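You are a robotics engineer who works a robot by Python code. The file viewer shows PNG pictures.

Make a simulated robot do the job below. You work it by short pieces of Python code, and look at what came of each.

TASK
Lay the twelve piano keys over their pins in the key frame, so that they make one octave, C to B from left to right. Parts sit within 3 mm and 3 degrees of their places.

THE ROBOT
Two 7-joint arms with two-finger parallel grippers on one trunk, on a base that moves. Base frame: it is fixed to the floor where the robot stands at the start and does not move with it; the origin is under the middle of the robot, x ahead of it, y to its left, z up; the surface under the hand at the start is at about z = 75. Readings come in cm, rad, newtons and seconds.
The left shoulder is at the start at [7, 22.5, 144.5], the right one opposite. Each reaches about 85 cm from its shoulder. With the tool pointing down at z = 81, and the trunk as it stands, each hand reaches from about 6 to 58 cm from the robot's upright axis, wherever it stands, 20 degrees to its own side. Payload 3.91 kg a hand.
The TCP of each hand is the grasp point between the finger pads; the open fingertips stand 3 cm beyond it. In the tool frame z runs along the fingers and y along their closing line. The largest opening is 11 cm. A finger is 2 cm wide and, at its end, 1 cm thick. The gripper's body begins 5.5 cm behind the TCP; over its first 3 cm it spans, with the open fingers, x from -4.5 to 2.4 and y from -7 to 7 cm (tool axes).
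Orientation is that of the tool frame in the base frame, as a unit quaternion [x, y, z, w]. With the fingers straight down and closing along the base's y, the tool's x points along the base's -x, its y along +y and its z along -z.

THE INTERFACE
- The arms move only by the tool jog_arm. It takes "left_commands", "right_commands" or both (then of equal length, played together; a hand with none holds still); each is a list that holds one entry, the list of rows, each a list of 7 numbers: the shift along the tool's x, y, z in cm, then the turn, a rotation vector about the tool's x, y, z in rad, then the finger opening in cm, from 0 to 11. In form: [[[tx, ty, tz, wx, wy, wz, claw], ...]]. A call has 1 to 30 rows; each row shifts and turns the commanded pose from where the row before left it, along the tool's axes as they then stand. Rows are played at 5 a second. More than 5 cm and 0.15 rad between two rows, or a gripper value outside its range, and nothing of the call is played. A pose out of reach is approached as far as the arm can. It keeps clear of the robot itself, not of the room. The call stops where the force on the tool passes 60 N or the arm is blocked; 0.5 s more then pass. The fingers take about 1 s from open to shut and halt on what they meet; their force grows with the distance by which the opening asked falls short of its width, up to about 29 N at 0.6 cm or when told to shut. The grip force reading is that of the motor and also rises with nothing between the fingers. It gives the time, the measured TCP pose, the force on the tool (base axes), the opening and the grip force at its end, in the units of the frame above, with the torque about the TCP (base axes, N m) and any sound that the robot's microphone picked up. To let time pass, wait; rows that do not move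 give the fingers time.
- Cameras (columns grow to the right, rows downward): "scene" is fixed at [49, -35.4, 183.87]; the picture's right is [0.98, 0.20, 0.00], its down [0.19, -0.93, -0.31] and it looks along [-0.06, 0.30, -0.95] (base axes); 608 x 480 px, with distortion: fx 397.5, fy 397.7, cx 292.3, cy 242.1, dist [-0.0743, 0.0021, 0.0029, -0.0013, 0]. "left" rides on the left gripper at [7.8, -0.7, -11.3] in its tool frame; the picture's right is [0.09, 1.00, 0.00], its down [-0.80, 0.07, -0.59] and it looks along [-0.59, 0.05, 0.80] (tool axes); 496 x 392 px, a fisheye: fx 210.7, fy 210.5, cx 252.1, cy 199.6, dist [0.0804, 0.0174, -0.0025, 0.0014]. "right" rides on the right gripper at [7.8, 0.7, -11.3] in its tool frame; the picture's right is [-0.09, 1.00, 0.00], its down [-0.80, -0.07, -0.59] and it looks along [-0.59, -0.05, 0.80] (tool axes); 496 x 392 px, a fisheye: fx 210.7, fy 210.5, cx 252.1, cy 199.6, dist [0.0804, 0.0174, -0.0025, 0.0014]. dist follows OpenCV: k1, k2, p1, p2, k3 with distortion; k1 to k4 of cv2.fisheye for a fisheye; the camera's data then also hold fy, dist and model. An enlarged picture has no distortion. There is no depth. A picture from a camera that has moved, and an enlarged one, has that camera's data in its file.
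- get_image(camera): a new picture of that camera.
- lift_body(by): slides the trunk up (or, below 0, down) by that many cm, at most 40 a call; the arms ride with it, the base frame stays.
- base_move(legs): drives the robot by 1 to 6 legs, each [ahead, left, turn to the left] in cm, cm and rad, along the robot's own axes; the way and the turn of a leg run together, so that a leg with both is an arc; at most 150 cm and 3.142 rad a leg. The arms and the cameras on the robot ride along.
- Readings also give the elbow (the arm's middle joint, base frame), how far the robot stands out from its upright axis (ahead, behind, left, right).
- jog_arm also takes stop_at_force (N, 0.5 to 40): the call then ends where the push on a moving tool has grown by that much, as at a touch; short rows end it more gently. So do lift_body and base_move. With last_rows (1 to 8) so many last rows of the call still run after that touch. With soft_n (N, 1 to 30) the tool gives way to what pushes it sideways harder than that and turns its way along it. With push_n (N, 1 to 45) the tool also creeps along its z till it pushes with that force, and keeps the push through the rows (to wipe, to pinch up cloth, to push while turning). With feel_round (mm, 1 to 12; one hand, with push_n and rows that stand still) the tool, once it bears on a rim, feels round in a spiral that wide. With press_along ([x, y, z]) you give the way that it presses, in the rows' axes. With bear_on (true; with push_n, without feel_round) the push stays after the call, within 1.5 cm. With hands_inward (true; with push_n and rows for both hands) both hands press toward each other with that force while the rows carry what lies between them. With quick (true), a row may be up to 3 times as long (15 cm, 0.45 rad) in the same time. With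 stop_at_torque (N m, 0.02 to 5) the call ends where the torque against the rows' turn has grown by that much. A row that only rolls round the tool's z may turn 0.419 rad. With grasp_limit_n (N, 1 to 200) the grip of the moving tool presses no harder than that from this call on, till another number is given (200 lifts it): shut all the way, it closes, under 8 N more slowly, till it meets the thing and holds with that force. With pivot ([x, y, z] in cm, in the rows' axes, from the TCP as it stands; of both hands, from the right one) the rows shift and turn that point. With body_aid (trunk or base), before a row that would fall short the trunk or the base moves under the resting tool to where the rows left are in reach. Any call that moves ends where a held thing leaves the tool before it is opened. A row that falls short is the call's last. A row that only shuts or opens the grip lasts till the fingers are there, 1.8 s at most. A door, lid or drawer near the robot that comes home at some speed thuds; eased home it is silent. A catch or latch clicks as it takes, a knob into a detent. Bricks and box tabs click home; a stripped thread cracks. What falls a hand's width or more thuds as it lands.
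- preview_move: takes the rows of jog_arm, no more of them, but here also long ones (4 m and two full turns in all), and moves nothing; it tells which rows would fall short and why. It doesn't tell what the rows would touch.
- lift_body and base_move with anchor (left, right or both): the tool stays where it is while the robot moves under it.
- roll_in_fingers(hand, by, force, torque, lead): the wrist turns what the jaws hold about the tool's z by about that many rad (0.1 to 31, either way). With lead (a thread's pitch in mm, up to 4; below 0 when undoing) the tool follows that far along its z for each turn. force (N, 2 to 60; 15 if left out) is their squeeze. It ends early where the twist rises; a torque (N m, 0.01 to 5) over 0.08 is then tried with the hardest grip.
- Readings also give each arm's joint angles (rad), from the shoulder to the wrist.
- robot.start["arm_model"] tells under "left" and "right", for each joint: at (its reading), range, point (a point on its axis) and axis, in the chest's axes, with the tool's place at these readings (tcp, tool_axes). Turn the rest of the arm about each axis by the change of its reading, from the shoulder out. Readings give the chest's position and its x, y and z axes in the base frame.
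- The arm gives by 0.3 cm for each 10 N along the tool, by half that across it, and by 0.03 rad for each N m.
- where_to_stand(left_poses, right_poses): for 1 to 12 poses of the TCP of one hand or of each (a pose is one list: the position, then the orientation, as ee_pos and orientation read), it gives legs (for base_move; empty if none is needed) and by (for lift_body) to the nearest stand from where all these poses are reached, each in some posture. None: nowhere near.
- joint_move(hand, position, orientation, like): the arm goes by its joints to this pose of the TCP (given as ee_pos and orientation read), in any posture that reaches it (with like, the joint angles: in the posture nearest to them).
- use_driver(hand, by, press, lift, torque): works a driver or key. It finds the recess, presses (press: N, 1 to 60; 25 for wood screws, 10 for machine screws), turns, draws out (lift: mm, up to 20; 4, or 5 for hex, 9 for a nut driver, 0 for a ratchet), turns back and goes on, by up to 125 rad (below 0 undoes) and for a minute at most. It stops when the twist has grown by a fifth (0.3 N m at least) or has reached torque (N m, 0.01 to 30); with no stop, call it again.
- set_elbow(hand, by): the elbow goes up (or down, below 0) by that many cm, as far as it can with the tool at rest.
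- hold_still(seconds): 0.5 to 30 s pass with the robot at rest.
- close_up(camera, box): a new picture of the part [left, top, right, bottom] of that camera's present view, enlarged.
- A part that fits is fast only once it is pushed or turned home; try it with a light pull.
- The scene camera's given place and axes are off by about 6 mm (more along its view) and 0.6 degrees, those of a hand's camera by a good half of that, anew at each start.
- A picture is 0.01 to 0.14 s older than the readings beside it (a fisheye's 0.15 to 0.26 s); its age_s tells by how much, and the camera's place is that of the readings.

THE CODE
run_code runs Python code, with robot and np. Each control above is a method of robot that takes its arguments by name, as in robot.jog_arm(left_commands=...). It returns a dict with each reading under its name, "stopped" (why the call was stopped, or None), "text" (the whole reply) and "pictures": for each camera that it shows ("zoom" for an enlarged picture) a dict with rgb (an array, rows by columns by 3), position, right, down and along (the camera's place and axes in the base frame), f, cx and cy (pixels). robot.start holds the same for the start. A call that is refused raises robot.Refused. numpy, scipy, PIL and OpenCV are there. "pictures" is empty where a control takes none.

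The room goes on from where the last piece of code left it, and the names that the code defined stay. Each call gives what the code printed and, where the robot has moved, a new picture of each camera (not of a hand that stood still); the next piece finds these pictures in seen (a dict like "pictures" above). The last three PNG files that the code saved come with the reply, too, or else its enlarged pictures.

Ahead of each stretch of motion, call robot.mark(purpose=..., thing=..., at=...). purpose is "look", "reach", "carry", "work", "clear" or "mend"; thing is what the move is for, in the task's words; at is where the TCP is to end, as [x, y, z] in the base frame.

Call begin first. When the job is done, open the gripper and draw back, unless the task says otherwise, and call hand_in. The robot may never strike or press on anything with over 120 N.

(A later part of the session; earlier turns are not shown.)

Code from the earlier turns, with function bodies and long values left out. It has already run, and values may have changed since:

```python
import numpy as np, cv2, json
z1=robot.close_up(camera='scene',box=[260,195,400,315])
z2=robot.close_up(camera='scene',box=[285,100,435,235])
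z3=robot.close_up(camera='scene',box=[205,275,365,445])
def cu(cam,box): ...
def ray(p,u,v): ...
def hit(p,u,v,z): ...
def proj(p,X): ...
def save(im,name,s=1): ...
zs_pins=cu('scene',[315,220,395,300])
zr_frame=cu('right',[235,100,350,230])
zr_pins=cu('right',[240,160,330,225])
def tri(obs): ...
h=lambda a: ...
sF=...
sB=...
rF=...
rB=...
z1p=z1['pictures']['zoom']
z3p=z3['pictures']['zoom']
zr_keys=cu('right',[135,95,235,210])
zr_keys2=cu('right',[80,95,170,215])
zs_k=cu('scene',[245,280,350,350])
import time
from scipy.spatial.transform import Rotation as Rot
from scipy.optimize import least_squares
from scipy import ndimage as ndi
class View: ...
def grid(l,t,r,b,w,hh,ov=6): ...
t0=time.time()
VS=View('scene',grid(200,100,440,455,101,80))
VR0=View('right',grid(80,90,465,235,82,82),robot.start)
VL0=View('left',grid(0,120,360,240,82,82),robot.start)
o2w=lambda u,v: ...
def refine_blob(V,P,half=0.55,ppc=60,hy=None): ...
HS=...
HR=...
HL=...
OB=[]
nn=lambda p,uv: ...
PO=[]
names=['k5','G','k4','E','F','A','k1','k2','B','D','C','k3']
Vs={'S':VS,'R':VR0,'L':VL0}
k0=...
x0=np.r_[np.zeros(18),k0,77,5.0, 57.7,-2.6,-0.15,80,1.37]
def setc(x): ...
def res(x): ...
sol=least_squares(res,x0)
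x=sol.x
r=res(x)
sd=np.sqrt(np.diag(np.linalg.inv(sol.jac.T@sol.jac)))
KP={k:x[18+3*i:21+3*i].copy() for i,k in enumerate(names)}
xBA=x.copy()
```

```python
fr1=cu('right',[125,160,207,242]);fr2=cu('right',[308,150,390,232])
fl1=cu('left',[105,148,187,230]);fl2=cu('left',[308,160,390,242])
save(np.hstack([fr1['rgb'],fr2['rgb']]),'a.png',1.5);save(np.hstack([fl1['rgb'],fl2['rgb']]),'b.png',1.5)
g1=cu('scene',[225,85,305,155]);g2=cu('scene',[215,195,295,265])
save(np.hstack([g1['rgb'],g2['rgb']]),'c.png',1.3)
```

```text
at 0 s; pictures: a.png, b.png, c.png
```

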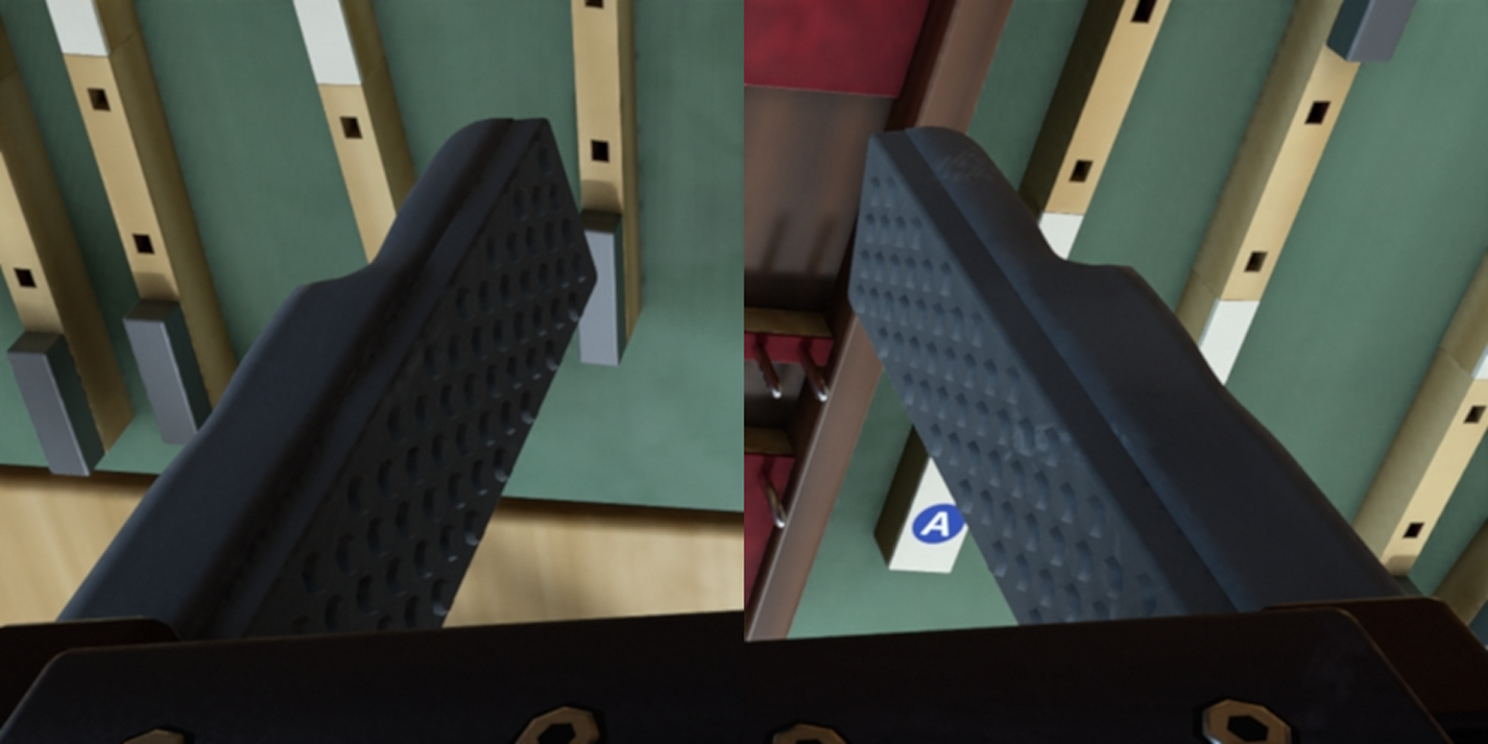

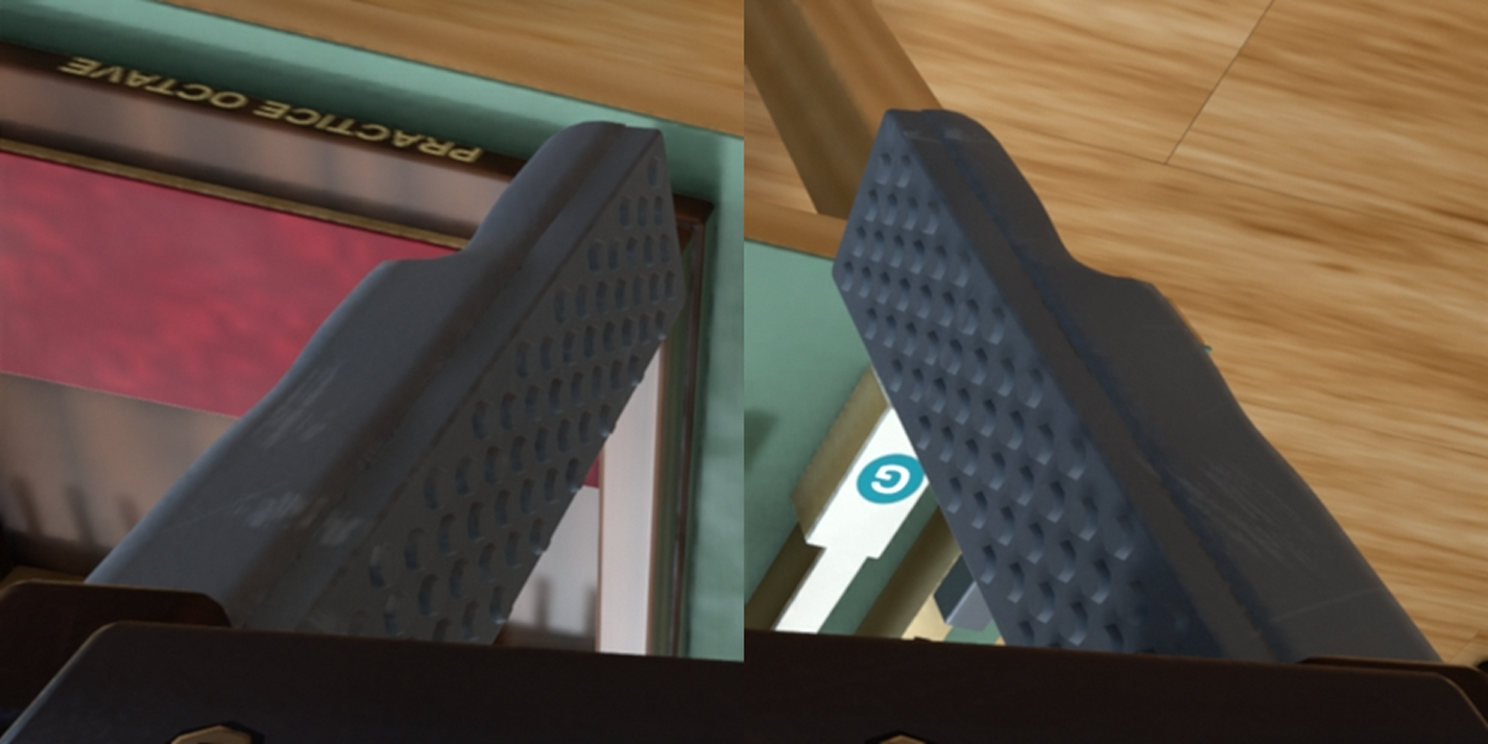

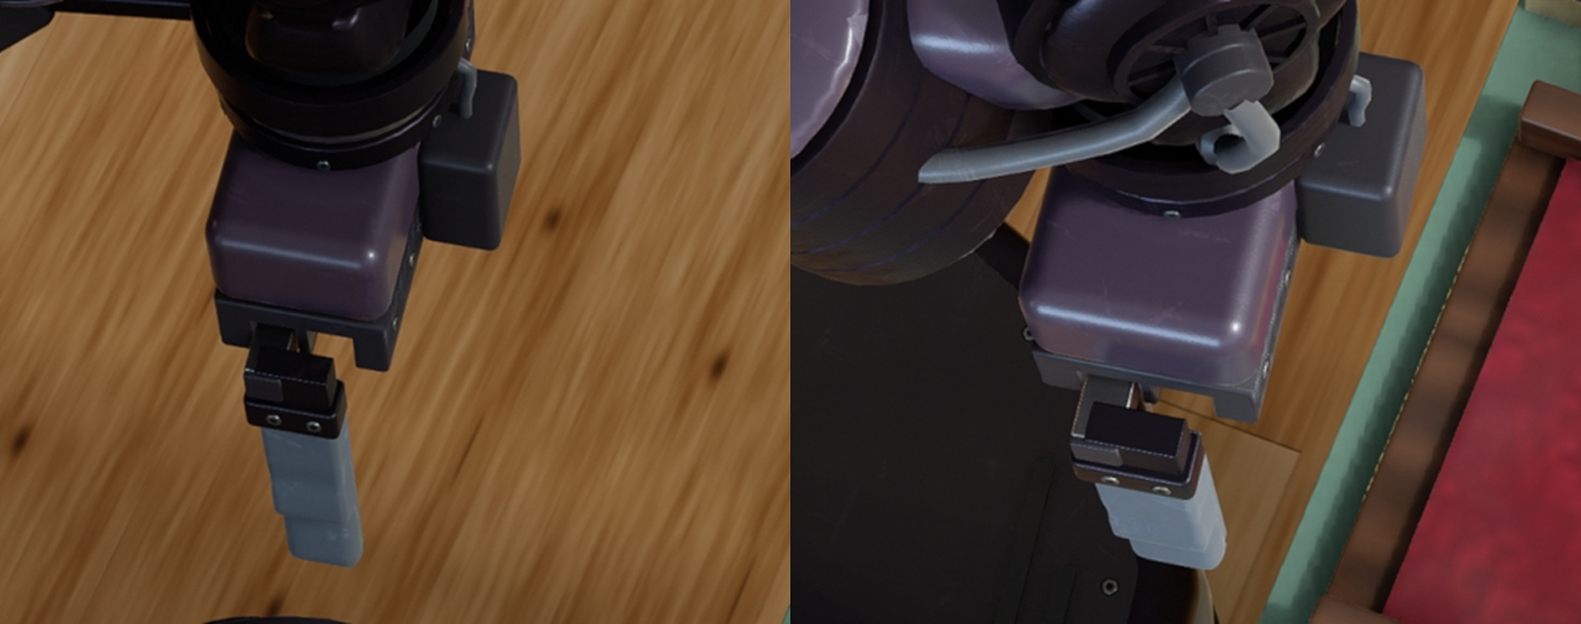

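```python
h15=lambda a:(np.array(a,float)+.5)/1.5-.5
FO={'R':[((1,-1),nn(fr1,h15((546.5,118)))),((-1,-1),nn(fr1,h15((598,277)))),((1,1),nn(fr2,h15((871-744,135)))),((-1,1),nn(fr2,h15((848.5-744,297))))],
    'L':[((1,-1),nn(fl1,h15((661,129)))),((-1,-1),nn(fl1,h15((685,297)))),((1,1),nn(fl2,h15((887-744,110)))),((-1,1),nn(fl2,h15((831.5-744,270))))]}
RD=np.diag([-1.,1,-1])
MT={'R':np.array([7.8,.7,-11.3]),'L':np.array([7.8,-.7,-11.3])}
MR={'R':RD.T@VR0.R0,'L':RD.T@VL0.R0}
print(MR)
def fres(hd,c,wx,tz,hy=5.5):
    p=MT[hd]+MR[hd]@c[:3];R=MR[hd]@Rot.from_rotvec(c[3:6]).as_matrix();r=[]
    for (sx,sy),n in FO[hd]:
        q=(np.array([sx*wx,sy*hy,tz])-p)@R;r+=list(q[:2]/q[2]-n)
    return np.array(r)
def res2(x):
    return np.r_[res(x[:-2]),fres('R',x[6:12],*x[-2:])/1e-3,fres('L',x[12:18],*x[-2:])/1e-3,(x[-2]-1)/.1,(x[-1]-3)/.1]
sol=least_squares(res2,np.r_[xBA,1,3]);x=sol.x;r=res2(x)
print(r[-36:]);print(x[:18].reshape(3,6));print(x[54:])
sd=np.sqrt(np.diag(np.linalg.inv(sol.jac.T@sol.jac)));print(sd[:21],sd[54:])
xBA2=x.copy();KP={k:x[18+3*i:21+3*i].copy() for i,k in enumerate(names)};ZT=x[54]
for k in names: print(k,KP[k],np.degrees(KP[k][2]))
def Rz(a): return Rot.from_rotvec([0,0,a]).as_matrix()
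def plane(V,o,eu,ev,ur,vr,ppc,ticks=True):
    us=ur[0]+np.arange(int((ur[1]-ur[0])*ppc))/ppc;vs=vr[1]-np.arange(int((vr[1]-vr[0])*ppc))/ppc
    U,W=np.meshgrid(us,vs);P=np.asarray(o)+U[...,None]*eu+W[...,None]*ev
    im=np.nan_to_num(V.samp(V.norm(P))).clip(0,255).astype(np.uint8).copy()
    if ticks:
        for u in range(int(np.ceil(ur[0])),int(ur[1])+1):
            c=int(round((u-ur[0])*ppc));cv2.line(im,(c,0),(c,6),(255,255,0),1);cv2.putText(im,str(u),(c-8,18),0,.35,(255,255,0),1)
        for v in range(int(np.ceil(vr[0])),int(vr[1])+1):
            c=int(round((vr[1]-v)*ppc));cv2.line(im,(0,c),(6,c),(255,255,0),1);cv2.putText(im,str(v),(8,c+4),0,.35,(255,255,0),1)
    return im
def kview(V,k,w=0):
    R=Rz(KP[k][2]);return plane(V,[*KP[k][:2],ZT+w],R[:,0],R[:,1],(-20,11),(-2.5,2.5),48)
save(np.vstack([kview(VS,k) for k in ('B','D','C','k2')]),'a.png')
save(np.vstack([kview(VS,k) for k in ('E','F','G','A')]),'b.png')
def kside(V,k,v):
    R=Rz(KP[k][2]);return plane(V,np.r_[KP[k][:2],ZT]+v*R[:,1],R[:,0],R[:,2],(-20,11),(-3,2),48)
save(np.vstack([kside(VL0,'k1',.6),kside(VL0,'B',.6),kside(VR0,'k3',.6),kside(VR0,'G',-.6)]),'c.png')
```

```text
{'R': array([[-0.088, -0.801, -0.592],
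       [ 0.996, -0.071, -0.053],
       [ 0.   , -0.594,  0.804]]), 'L': array([[ 0.087, -0.802, -0.591],
       [ 0.996,  0.07 ,  0.052],
       [-0.   , -0.594,  0.805]])}
[ 0.262 -1.493  1.696  0.783  0.495  0.719 -0.461 -0.624 -1.787  0.477  0.228 -1.389  0.432 -0.235  2.626  0.452 -0.17  -0.69   0.462  0.469 -0.429 -0.236
 -0.207 -0.207  0.211 -0.302  0.205  0.307 -0.135  0.118 -0.297 -0.921  0.237  0.7   -0.607 -0.655]
[[ 0.105 -0.597  1.187  0.005  0.003  0.005]
 [-0.102 -0.137 -0.393  0.002  0.001 -0.006]
 [ 0.095 -0.052  0.578  0.002 -0.001 -0.003]]
[76.748  4.906 57.599 -2.008 -0.168 80.182  1.368  0.939  2.935]
[0.274 0.202 0.181 0.002 0.003 0.001 0.021 0.057 0.07  0.002 0.001 0.001 0.013 0.058 0.07  0.002 0.001 0.001 0.088 0.056 0.008] [0.108 0.012 0.08  0.034 0.003 0.113 0.004 0.006 0.084]
k5 [57.225 42.902  2.973] 170.3593453250658
G [64.128 37.784 -0.184] -10.56238785800901
k4 [63.077 33.626 -0.201] -11.510762988960048
E [63.752 28.205 -0.081] -4.6520474513491425
F [52.423 19.947  3.047] 174.56345665558712
A [48.883 14.131  2.99 ] 171.30609392474204
k1 [ 49.781 -16.687  -0.17 ] -9.766043330508666
k2 [ 48.391 -22.896  -0.227] -12.983222016687906
B [ 51.875 -30.721  -0.107] -6.122980523776843
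D [ 50.376 -37.787  -0.166] -9.526945982438647
C [ 51.284 -41.972  -0.169] -9.664891643865262
k3 [ 46.729 -46.462  -0.186] -10.68297681388193
at 0 s; pictures: a.png, b.png, c.png
```

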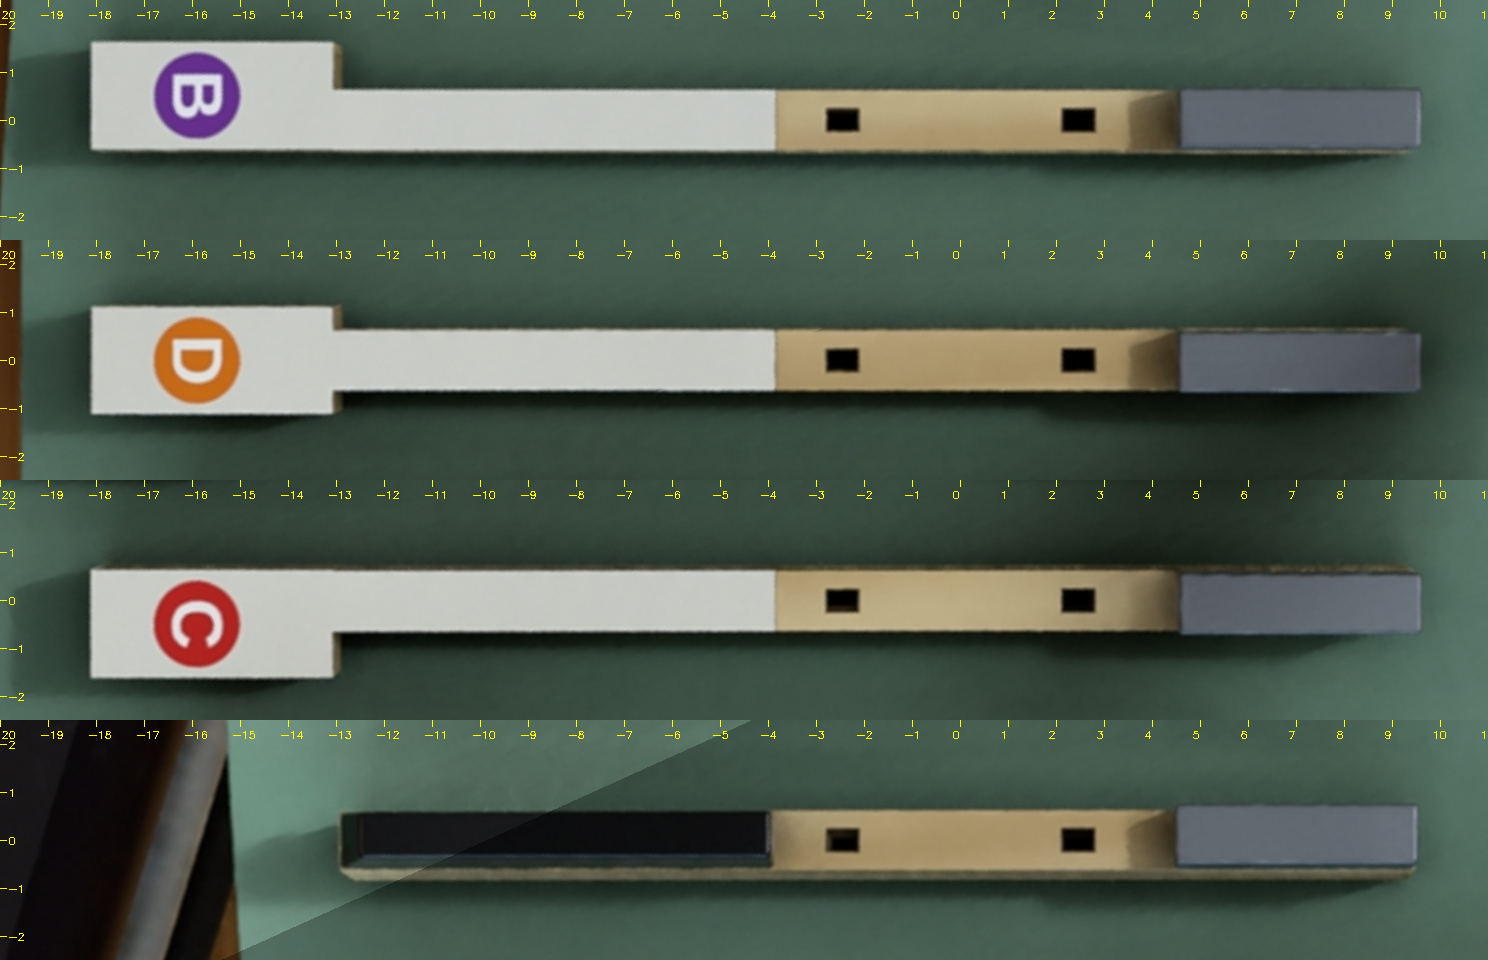

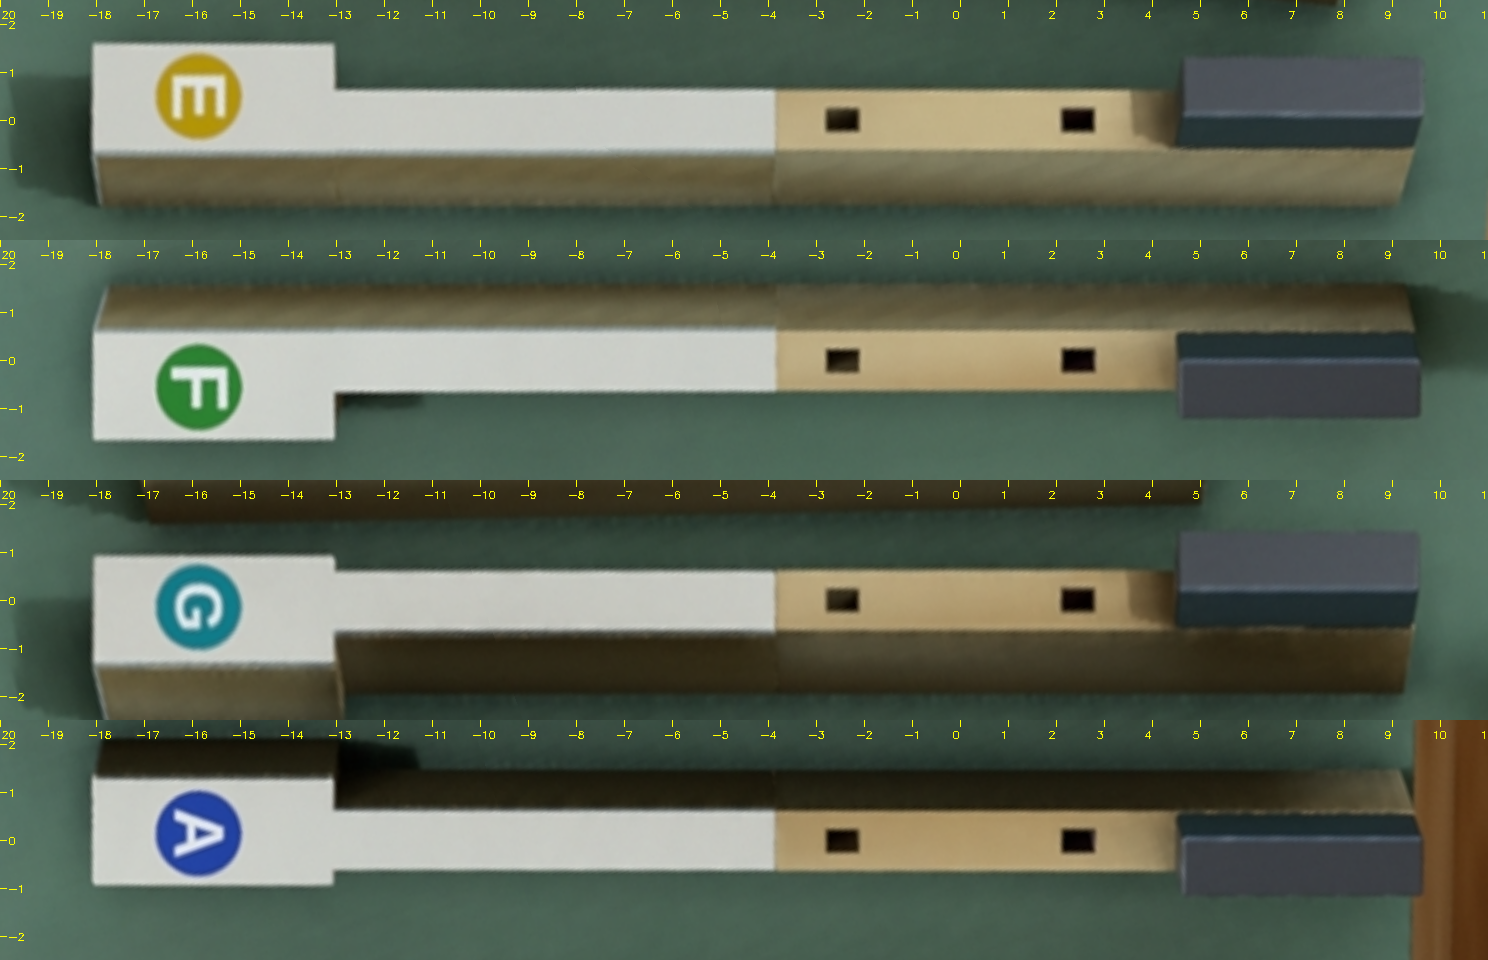

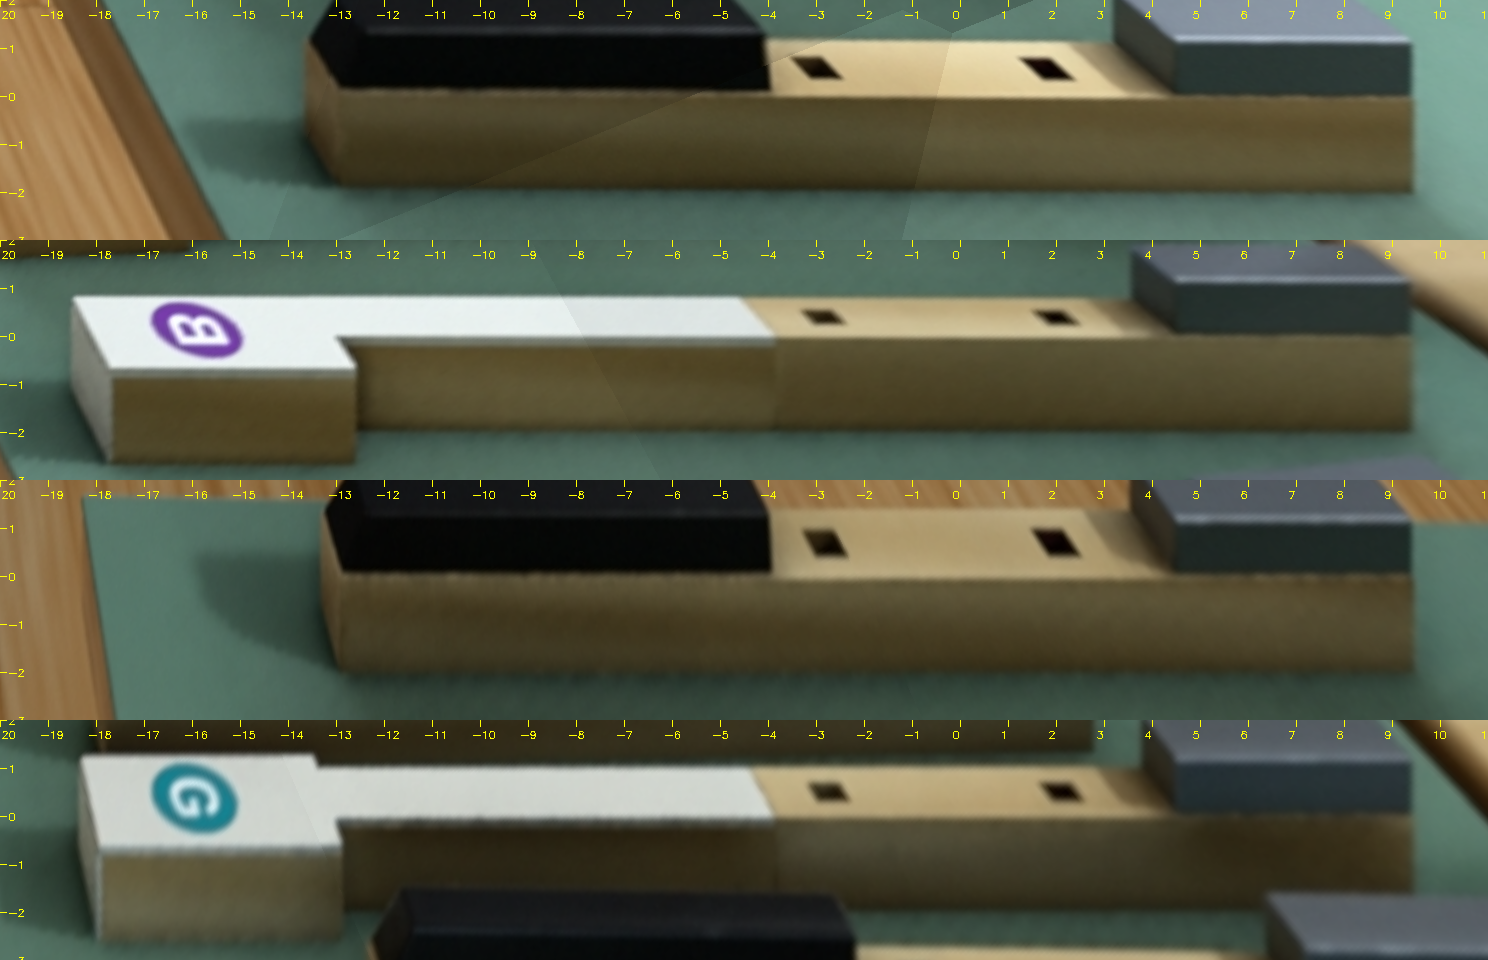

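```python
def triV(obs):
    A=np.zeros((3,3));b=np.zeros(3);R=[]
    for V,n in obs:
        d=V.dirs(n);M=np.eye(3)-np.outer(d,d);A+=M;b+=M@V.p;R.append((M,V.p))
    X=np.linalg.solve(A,b);return X,np.round([float(np.linalg.norm(M@(X-o))) for M,o in R],3)
FR=xBA2[56:59].copy()
tof=lambda X:(np.asarray(X)-[FR[0],FR[1],0])@Rz(FR[2])
for nm,a,b in [('backfelt FR',(449,812),(82,542)),('backfelt FL',(673,163),(803,590)),('backfelt BR',(738,918),(65,763)),('backfelt BL',(950,258),(735,808)),('bal FR',(257,742),(96,367)),('bal FL',(487,96),(858,422))]:
    X,e=triV([(VS,nn(zs_pins,h(a))),(VR0,nn(zr_pins,h(b)))]);print(nm,tof(X),e)
for nm,a,b in [('front felt FL',(174,72),(781,227)),('front felt BL',(261,101),(716,447)),('cheek L front outer',(161,37),(879,183)),('cheek L front inner',(153,56),(823,180)),('cheek R front inner',(63,268),(200,122)),('cheek R front outer',(55,290),(145,119))]:
    X,e=triV([(VS,nn(z1p,a)),(VR0,nn(zr_frame,h(b)))]);print(nm,tof(X),e)
R=Rz(FR[2])
save(np.vstack([plane(VR0,np.r_[FR[:2],75]+8.35*R[:,1],R[:,0],R[:,2],(-21,13),(-1,7),44),plane(VL0,np.r_[FR[:2],75]-8.35*R[:,1],R[:,0],R[:,2],(-21,13),(-1,7),44),plane(VS,np.r_[FR[:2],75]+8.35*R[:,1],R[:,0],R[:,2],(-21,13),(-1,7),44)]),'a.png')
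save(np.vstack([plane(VR0,np.r_[FR[:2],75]+s*R[:,0],-R[:,1],R[:,2],(-10,10),(0,6),70) for s in (-2.45,2.45)]),'b.png')
save(plane(VS,np.r_[FR[:2],77.5],R[:,0],R[:,1],(-22,14),(-12,12),40),'c.png')
def toolR(yaw): return Rz(yaw)@RD
def pose(p,yaw): return [float(q) for q in list(p)+list(Rot.from_matrix(toolR(yaw)).as_quat())]
def slot(i): 
    return np.r_[FR[:2],0]+Rz(FR[2])@[0,(5.5-i)*1.37,0]
Lp=[pose([*KP[k][:2],79],KP[k][2]) for k in names[:6]]+[pose(slot(i)+[0,0,82],FR[2]) for i in (1,9)]
Rp=[pose([*KP[k][:2],79],KP[k][2]) for k in names[6:]]+[pose(slot(i)+[0,0,82],FR[2]) for i in (0,11)]
print(robot.where_to_stand(left_poses=Lp)['text']);print(robot.where_to_stand(right_poses=Rp)['text'])
print(robot.where_to_stand(left_poses=Lp,right_poses=Rp)['text'])
```

```text
backfelt FR [ 1.676 -8.216 77.664] [0.052 0.052]
backfelt FL [ 1.656  8.464 77.544] [0. 0.]
backfelt BR [ 8.5   -8.147 77.491] [0.054 0.054]
backfelt BL [ 8.435  8.534 77.57 ] [0.009 0.009]
bal FR [-2.9   -8.233 77.568] [0.064 0.064]
bal FL [-2.972  8.463 77.576] [0.016 0.016]
front felt FL [-17.283   8.418  76.485] [0.003 0.003]
front felt BL [-10.603   8.545  76.555] [0.018 0.018]
cheek L front outer [-18.962  10.148  77.755] [0.002 0.002]
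cheek L front inner [-18.947   8.5    77.935] [0.025 0.025]
cheek R front inner [-19.035  -8.479  78.03 ] [0.075 0.075]
cheek R front outer [-18.966  -9.997  77.742] [0.149 0.149]
legs: [[7.5, 0.0, 0.0]]
by: -40.0
legs: [[22.5, 0.0, 0.0]]
by: -10.0
legs: [[7.5, 0.0, 0.0]]
by: -40.0
at 0 s; pictures: scene, a.png, b.png, c.png
```

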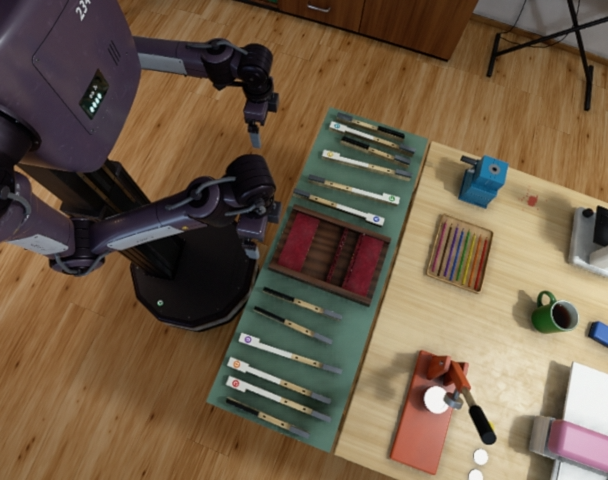

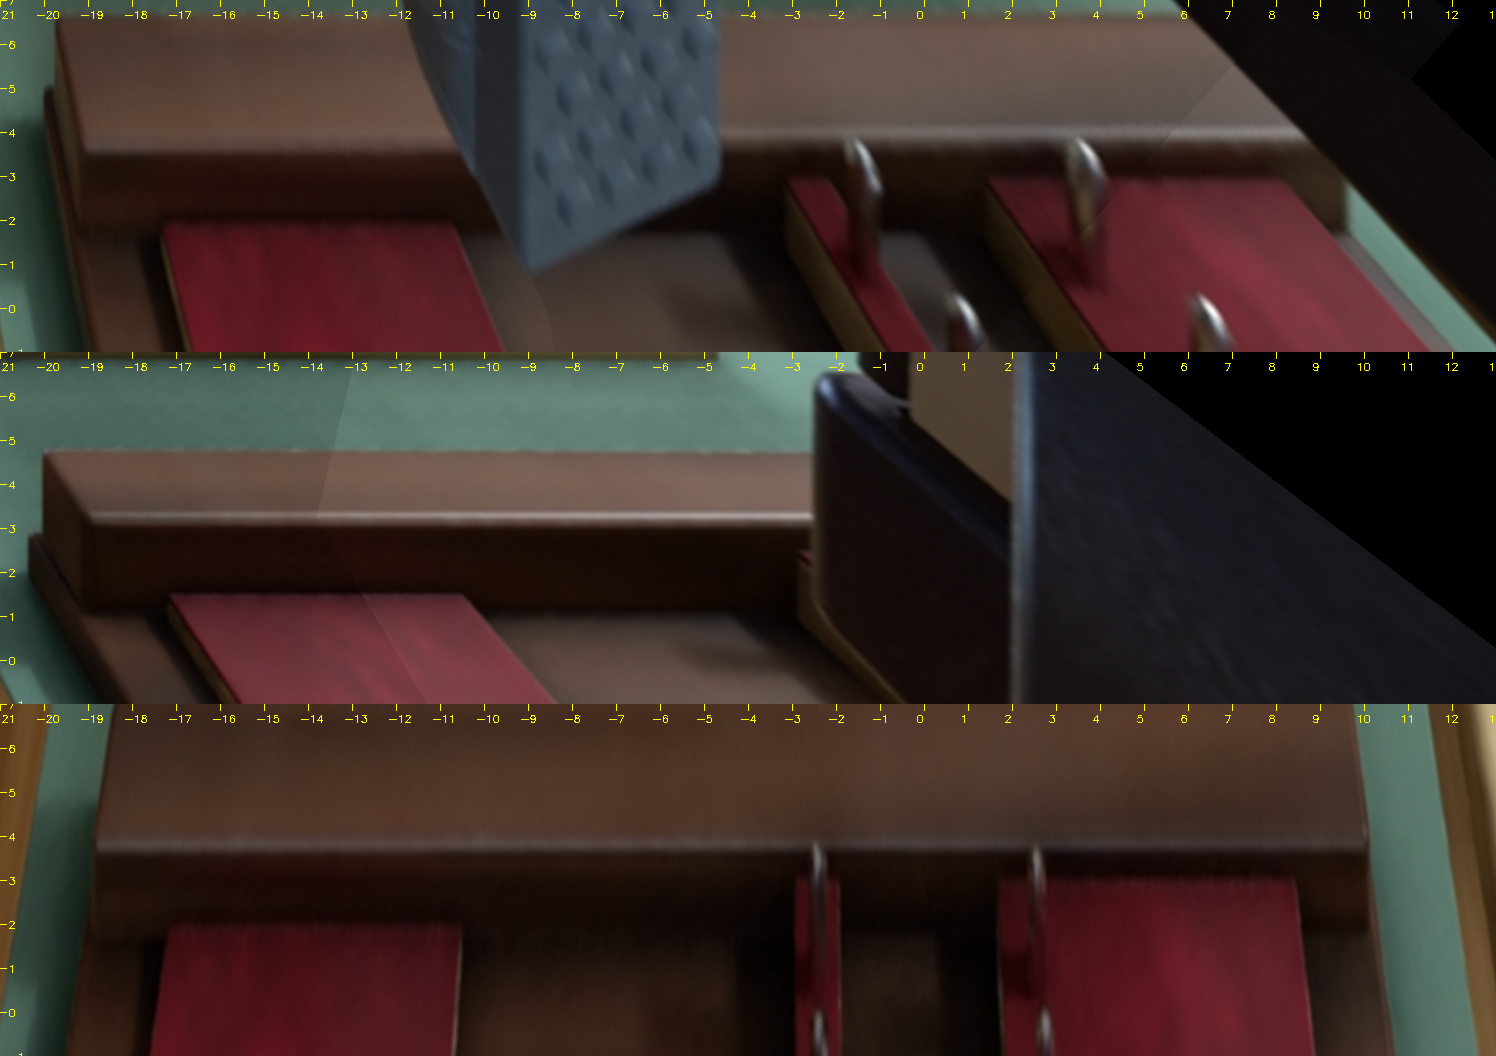

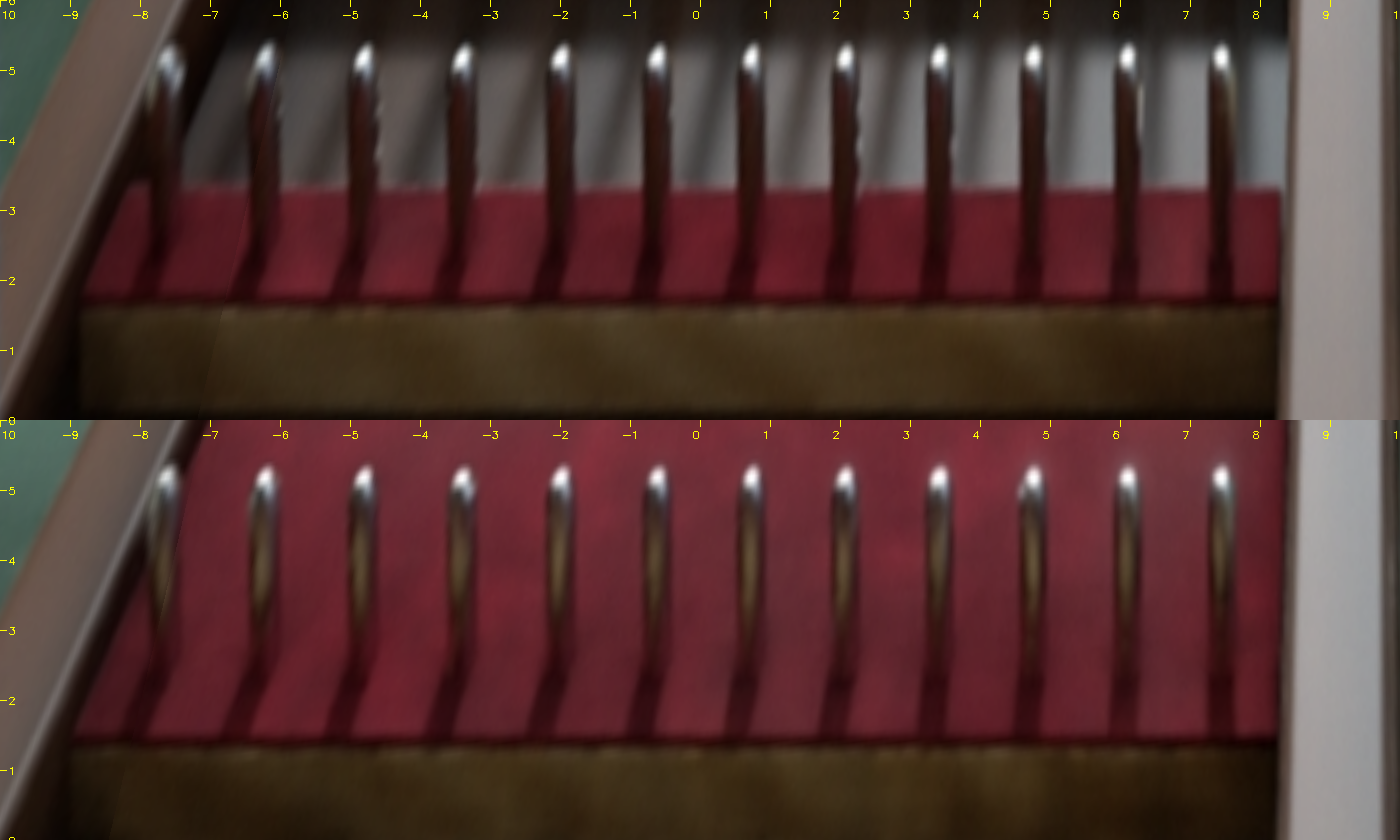

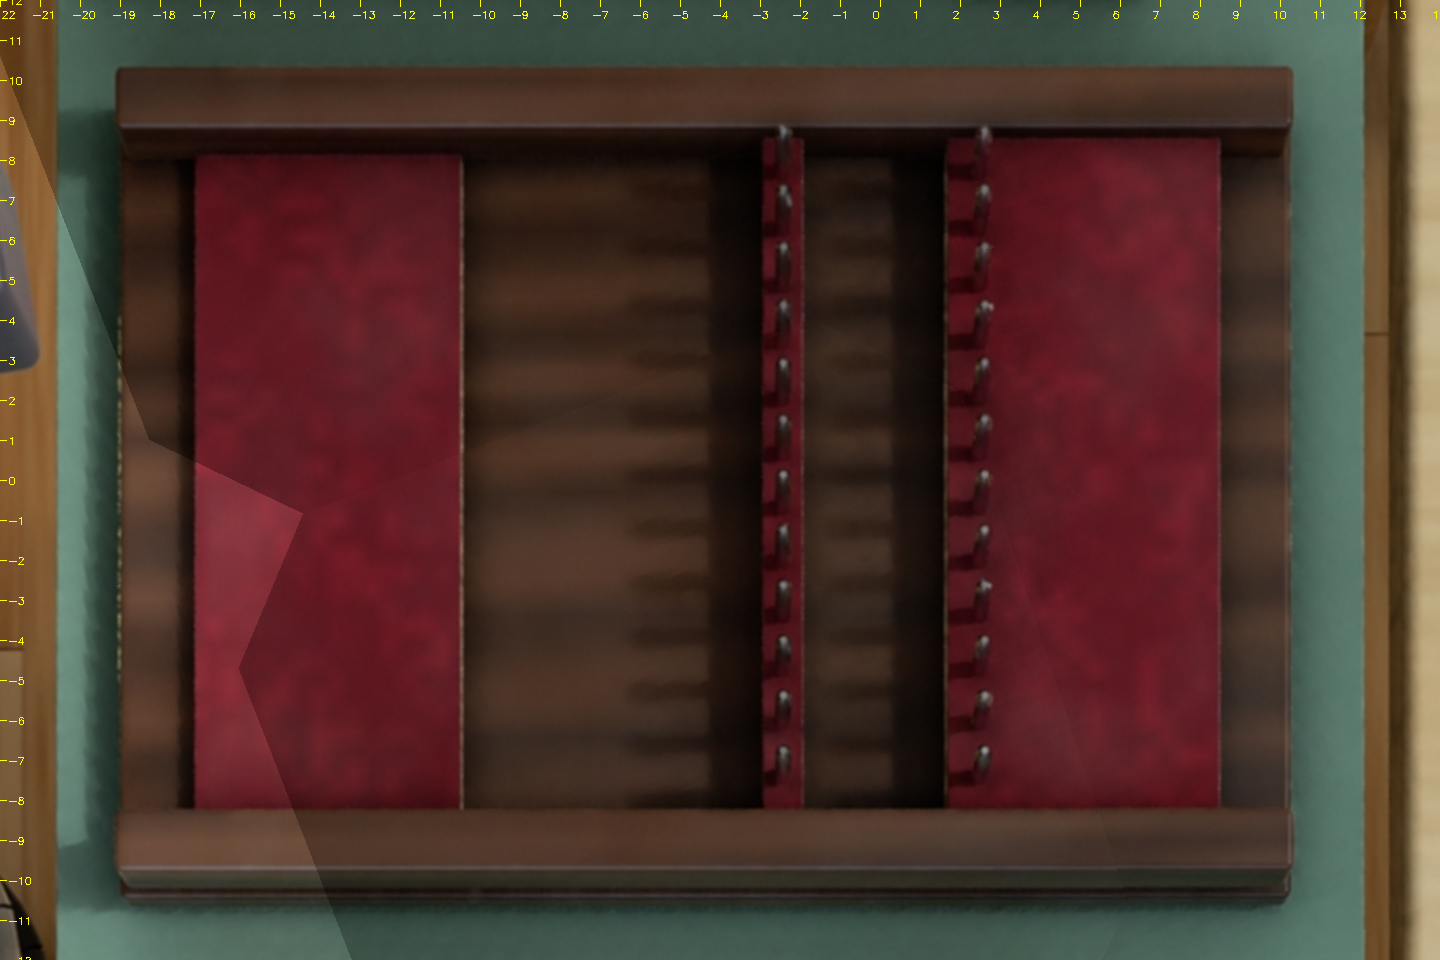

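```python
AM=robot.start['arm_model']
def fk(hand,q,full=False):
    m=AM[hand];R=np.eye(3);t=np.zeros(3);P=[];A=[]
    for i in range(7):
        a=np.array(m['axis'][i]);a=a/np.linalg.norm(a);p=np.array(m['point'][i])
        P.append(R@p+t);A.append(R@a)
        Ri=cv2.Rodrigues(a*(q[i]-m['at'][i]))[0];t=t+R@(p-Ri@p);R=R@Ri
    T=np.array(m['tool_axes']).T
    if full: return R@np.array(m['tcp'])+t,R@T,np.array(P),np.array(A)
    return R@np.array(m['tcp'])+t,R@T
def ik(hand,p,Rt,q0=None,it=60):
    m=AM[hand];rg=np.array(m['range']);q=np.array(m['at'] if q0 is None else q0,float);mid=rg.mean(1);hw=(rg[:,1]-rg[:,0])/2
    for k in range(it):
        x,R,P,A=fk(hand,q,True);e=np.r_[(p-x)/30,Rot.from_matrix(Rt@R.T).as_rotvec()]
        J=np.vstack([np.cross(A,x-P).T/30,A.T]);Jp=J.T@np.linalg.inv(J@J.T+1e-3*np.eye(6))
        s=(q-mid)/hw;dq=Jp@e+(np.eye(7)-Jp@J)@(-0.3*s**5)*(k<it-8)
        q=np.clip(q+dq*min(1,.3/np.abs(dq).max()),rg[:,0],rg[:,1])
    return q,np.linalg.norm(e)*30,np.minimum(q-rg[:,0],rg[:,1]-q)
def evalstand(bx,by,hd,dz,verbose=False):
    c=np.array([bx,by,144.5+dz]);Rb=Rz(hd);out=[]
    for hand,ks,sl in (('left',names[:6],(1,4,9)),('right',names[6:],(0,6,11))):
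        L=[(k,np.r_[KP[k][:2],78.7],KP[k][2]) for k in ks]+[(i,slot(i)+[0,0,81.5],FR[2]) for i in sl]
        for nm,p,yaw in L:
            q,e,mg=ik(hand,Rb.T@(p-c),Rb.T@toolR(yaw if abs(yaw)<2 else yaw-np.pi))
            out.append((e,mg.min(),q[3]))
            if verbose: print(hand,nm,q.round(2),round(e,2),mg.min().round(2),(Rb@fk(hand,q,True)[2][3]+c).round(0))
    out=np.array(out);return out[:,0].max(),out[:,1].min(),out[:,2].min()
for st in [(12,5,-.168,-20),(15,5,-.168,-15),(15,5,-.168,-20),(18,4.5,-.168,-10),(18,4.5,-.168,-15),(15,0,0,-20),(18,0,0,-15)]:
    print(st,np.round(evalstand(*st),2))
evalstand(17,4.8,-.168,-12,True)
save(cu('scene',[0,0,300,340])['rgb'],'a.png',2)
```

```text
(12, 5, -0.168, -20) [0.   0.15 1.28]
(15, 5, -0.168, -15) [0.   0.2  1.27]
(15, 5, -0.168, -20) [0.  0.2 1.4]
(18, 4.5, -0.168, -10) [0.   0.25 1.2 ]
(18, 4.5, -0.168, -15) [0.   0.24 1.38]
(15, 0, 0, -20) [0.   0.21 1.44]
(18, 0, 0, -15) [0.   0.26 1.41]
left k5 [-0.09 -0.05  0.72  1.6  -0.26 -1.49 -0.47] 0.0 0.35 [ 26.  26. 102.]
left G [ 0.02  0.03  0.51  1.45 -0.2  -1.49 -0.33] 0.0 0.43 [ 30.  27. 103.]
left k4 [-0.04 -0.    0.41  1.53 -0.18 -1.49 -0.26] 0.0 0.4 [ 28.  26. 102.]
left E [-0.04 -0.    0.25  1.54 -0.11 -1.49 -0.06] 0.0 0.4 [ 28.  26. 102.]
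left F [-0.4   0.03 -0.05  1.85 -0.06 -1.45  0.19] 0.0 0.43 [ 18.  28. 104.]
left A [-0.42  0.14 -0.3   1.88 -0.01 -1.44  0.35] 0.0 0.54 [ 18.  31. 105.]
left 1 [-0.   -0.   -0.45  1.57  0.06 -1.57  0.39] 0.0 0.4 [ 29.  25. 103.]
left 4 [ 0.05 -0.03 -0.54  1.5   0.04 -1.56  0.5 ] 0.0 0.37 [ 30.  23. 103.]
left 9 [ 0.16 -0.12 -0.65  1.34 -0.04 -1.54  0.7 ] 0.0 0.28 [ 33.  20. 104.]
right k1 [-0.24  0.07 -0.18  1.73 -0.29 -1.48  0.48] 0.0 0.47 [ 14. -19. 103.]
right k2 [-0.28  0.02  0.04  1.76 -0.33 -1.47  0.36] 0.0 0.43 [ 13. -18. 103.]
right B [-0.1   0.01  0.25  1.59 -0.42 -1.49  0.11] 0.0 0.41 [ 19. -19. 102.]
right D [-0.05  0.02  0.45  1.53 -0.44 -1.49 -0.01] 0.0 0.42 [ 20. -20. 102.]
right C [ 0.04  0.07  0.52  1.42 -0.44 -1.48 -0.08] 0.0 0.47 [ 22. -22. 103.]
right k3 [ 0.02  0.06  0.68  1.43 -0.43 -1.48 -0.23] 0.0 0.47 [ 21. -22. 103.]
right 0 [ 0.22 -0.16 -0.67  1.25 -0.27 -1.52  0.96] 0.0 0.24 [ 29. -14. 104.]
right 6 [ 0.08 -0.05 -0.54  1.46 -0.17 -1.56  0.71] 0.0 0.35 [ 25. -17. 103.]
right 11 [-0.01  0.   -0.38  1.58 -0.14 -1.57  0.53] 0.0 0.41 [ 21. -18. 102.]
at 0 s; pictures: a.png
```

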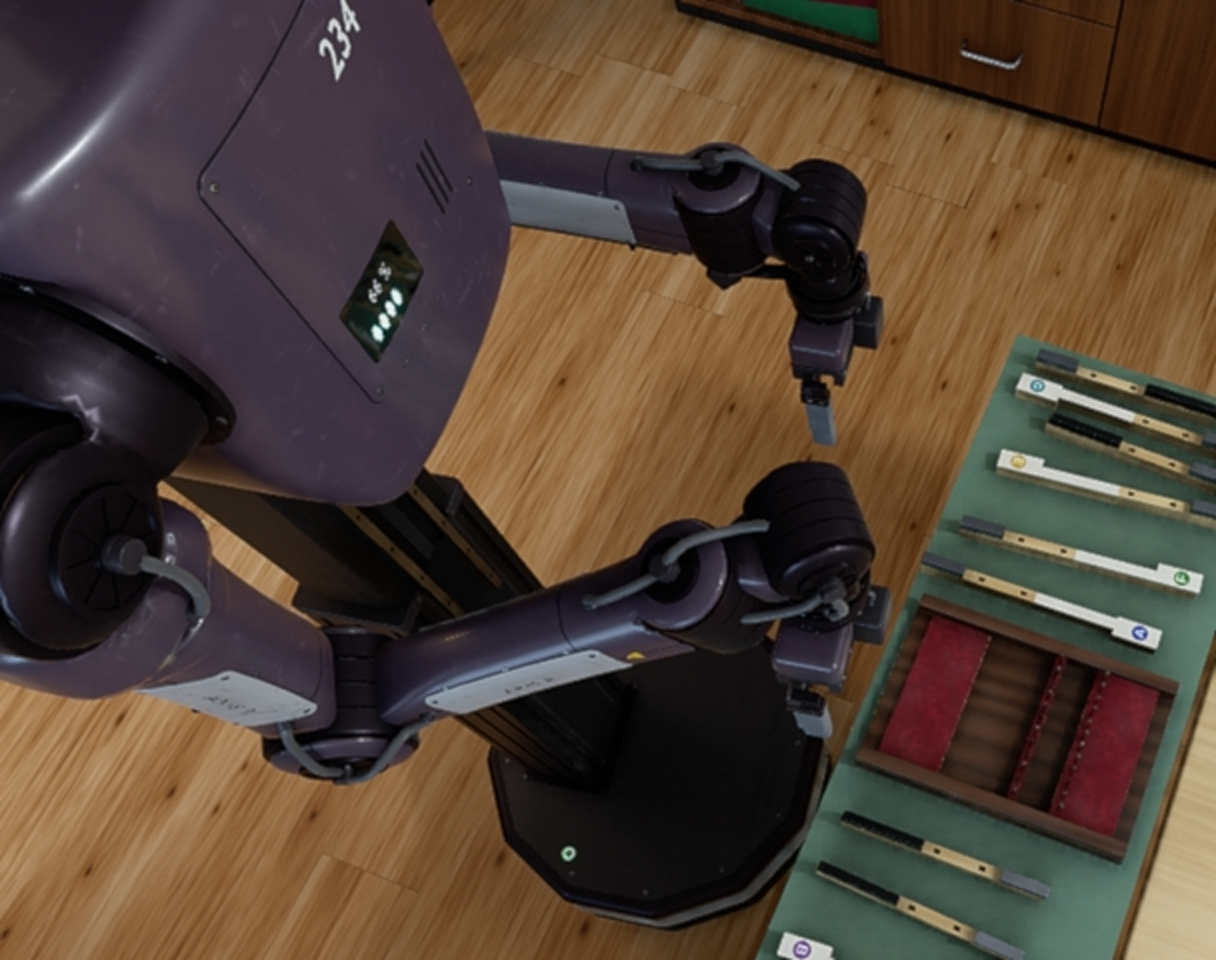

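```python
robot.mark(purpose='reach',thing='piano keys and key frame',at=[51.5,-8.5,94.5])
r1=robot.base_move(legs=[[16.0,6.4,-0.168]]);print(r1['text'])
VR1=View('right',grid(60,40,440,225,82,82),r1);VL1=View('left',grid(20,40,400,235,82,82),r1)
if not r1['stopped']:
    r2=robot.lift_body(by=-13);print(r2['text'])
    VR2=View('right',grid(100,20,440,230,82,82),r2);VL2=View('left',grid(60,20,440,235,82,82),r2)
    for V in (VR1,VL1,VR2,VL2):
        Rt=Rot.from_quat(V.reading[V.cam+'_orientation']).as_matrix()
        print(V.cam,(V.p0-V.reading[V.cam+'_ee_pos'])@Rt,Rot.from_matrix(Rt.T@V.R0@MR[V.cam[0].upper()].T).as_rotvec()*1000)
```

```text
t: 2.2
left_ee_pos: [49.69, 22.98, 98.47]
left_orientation: [0.085, 0.996, -0.001, -0.002]
left_wrist_force: [0.2, 0.0, 0.0]
left_torque: [-0.02, 0.01, -0.02]
left_finger_gap: 11.02
left_finger_force: 0.1
left_joint angles: [-0.541, -0.016, 0.026, 2.166, 0.003, -1.625, -0.035]
left_elbow: [13.76, 28.17, 117.99]
right_ee_pos: [51.78, -8.48, 107.4]
right_orientation: [0.084, 0.996, -0.001, -0.001]
right_wrist_force: [0.5, 0.8, 0.0]
right_torque: [0.04, 0.0, 0.01]
right_finger_gap: 11.01
right_finger_force: 0.1
right_joint angles: [-0.112, -0.028, -0.398, 2.058, -0.178, -1.972, 0.557]
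right_elbow: [18.39, -16.46, 114.77]
trunk travel left (down, up): [-94.0, 0.0]
robot x, y, heading: [16.71, 5.11, -0.164]
stands out: [42.0, 26.5, 30.3, 28.3]
chest position: [17.04, 5.06, 144.52]
chest axes: [[0.9857, -0.1684, -0.0027], [0.1684, 0.9857, -0.0007], [0.0028, 0.0002, 1.0]]
t: 4.3
left_ee_pos: [49.55, 23.0, 85.77]
left_orientation: [0.085, 0.996, 0.0, -0.001]
left_wrist_force: [1.0, 0.5, 0.6]
left_torque: [-0.01, -0.01, -0.01]
left_finger_gap: 11.02
left_finger_force: 0.1
left_joint angles: [-0.541, -0.017, 0.028, 2.168, 0.003, -1.628, -0.037]
left_elbow: [13.73, 28.1, 104.59]
right_ee_pos: [51.57, -8.54, 94.48]
right_orientation: [0.084, 0.996, 0.0, 0.0]
right_wrist_force: [0.1, 0.5, -0.7]
right_torque: [0.0, -0.01, 0.01]
right_finger_gap: 11.01
right_finger_force: 0.0
right_joint angles: [-0.11, -0.028, -0.398, 2.059, -0.175, -1.974, 0.555]
right_elbow: [18.79, -16.5, 101.2]
trunk travel left (down, up): [-81.0, 13.0]
robot x, y, heading: [16.7, 5.11, -0.164]
stands out: [41.9, 26.5, 30.3, 28.4]
chest position: [16.87, 5.05, 131.47]
chest axes: [[0.9857, -0.1684, -0.0016], [0.1684, 0.9857, -0.0004], [0.0017, 0.0001, 1.0]]
right [  7.887   0.607 -11.247] [-1.486  0.9    0.653]
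left [  7.888  -0.614 -11.419] [ 0.044 -0.571 -3.171]
right [  7.887   0.75  -11.26 ] [-1.028  0.821  0.342]
left [  7.854  -0.719 -11.314] [ 0.285 -0.289 -1.131]
at 4 s; pictures: scene, right, left, 116_zoom.png, 117_zoom.png, 118_zoom.png
```

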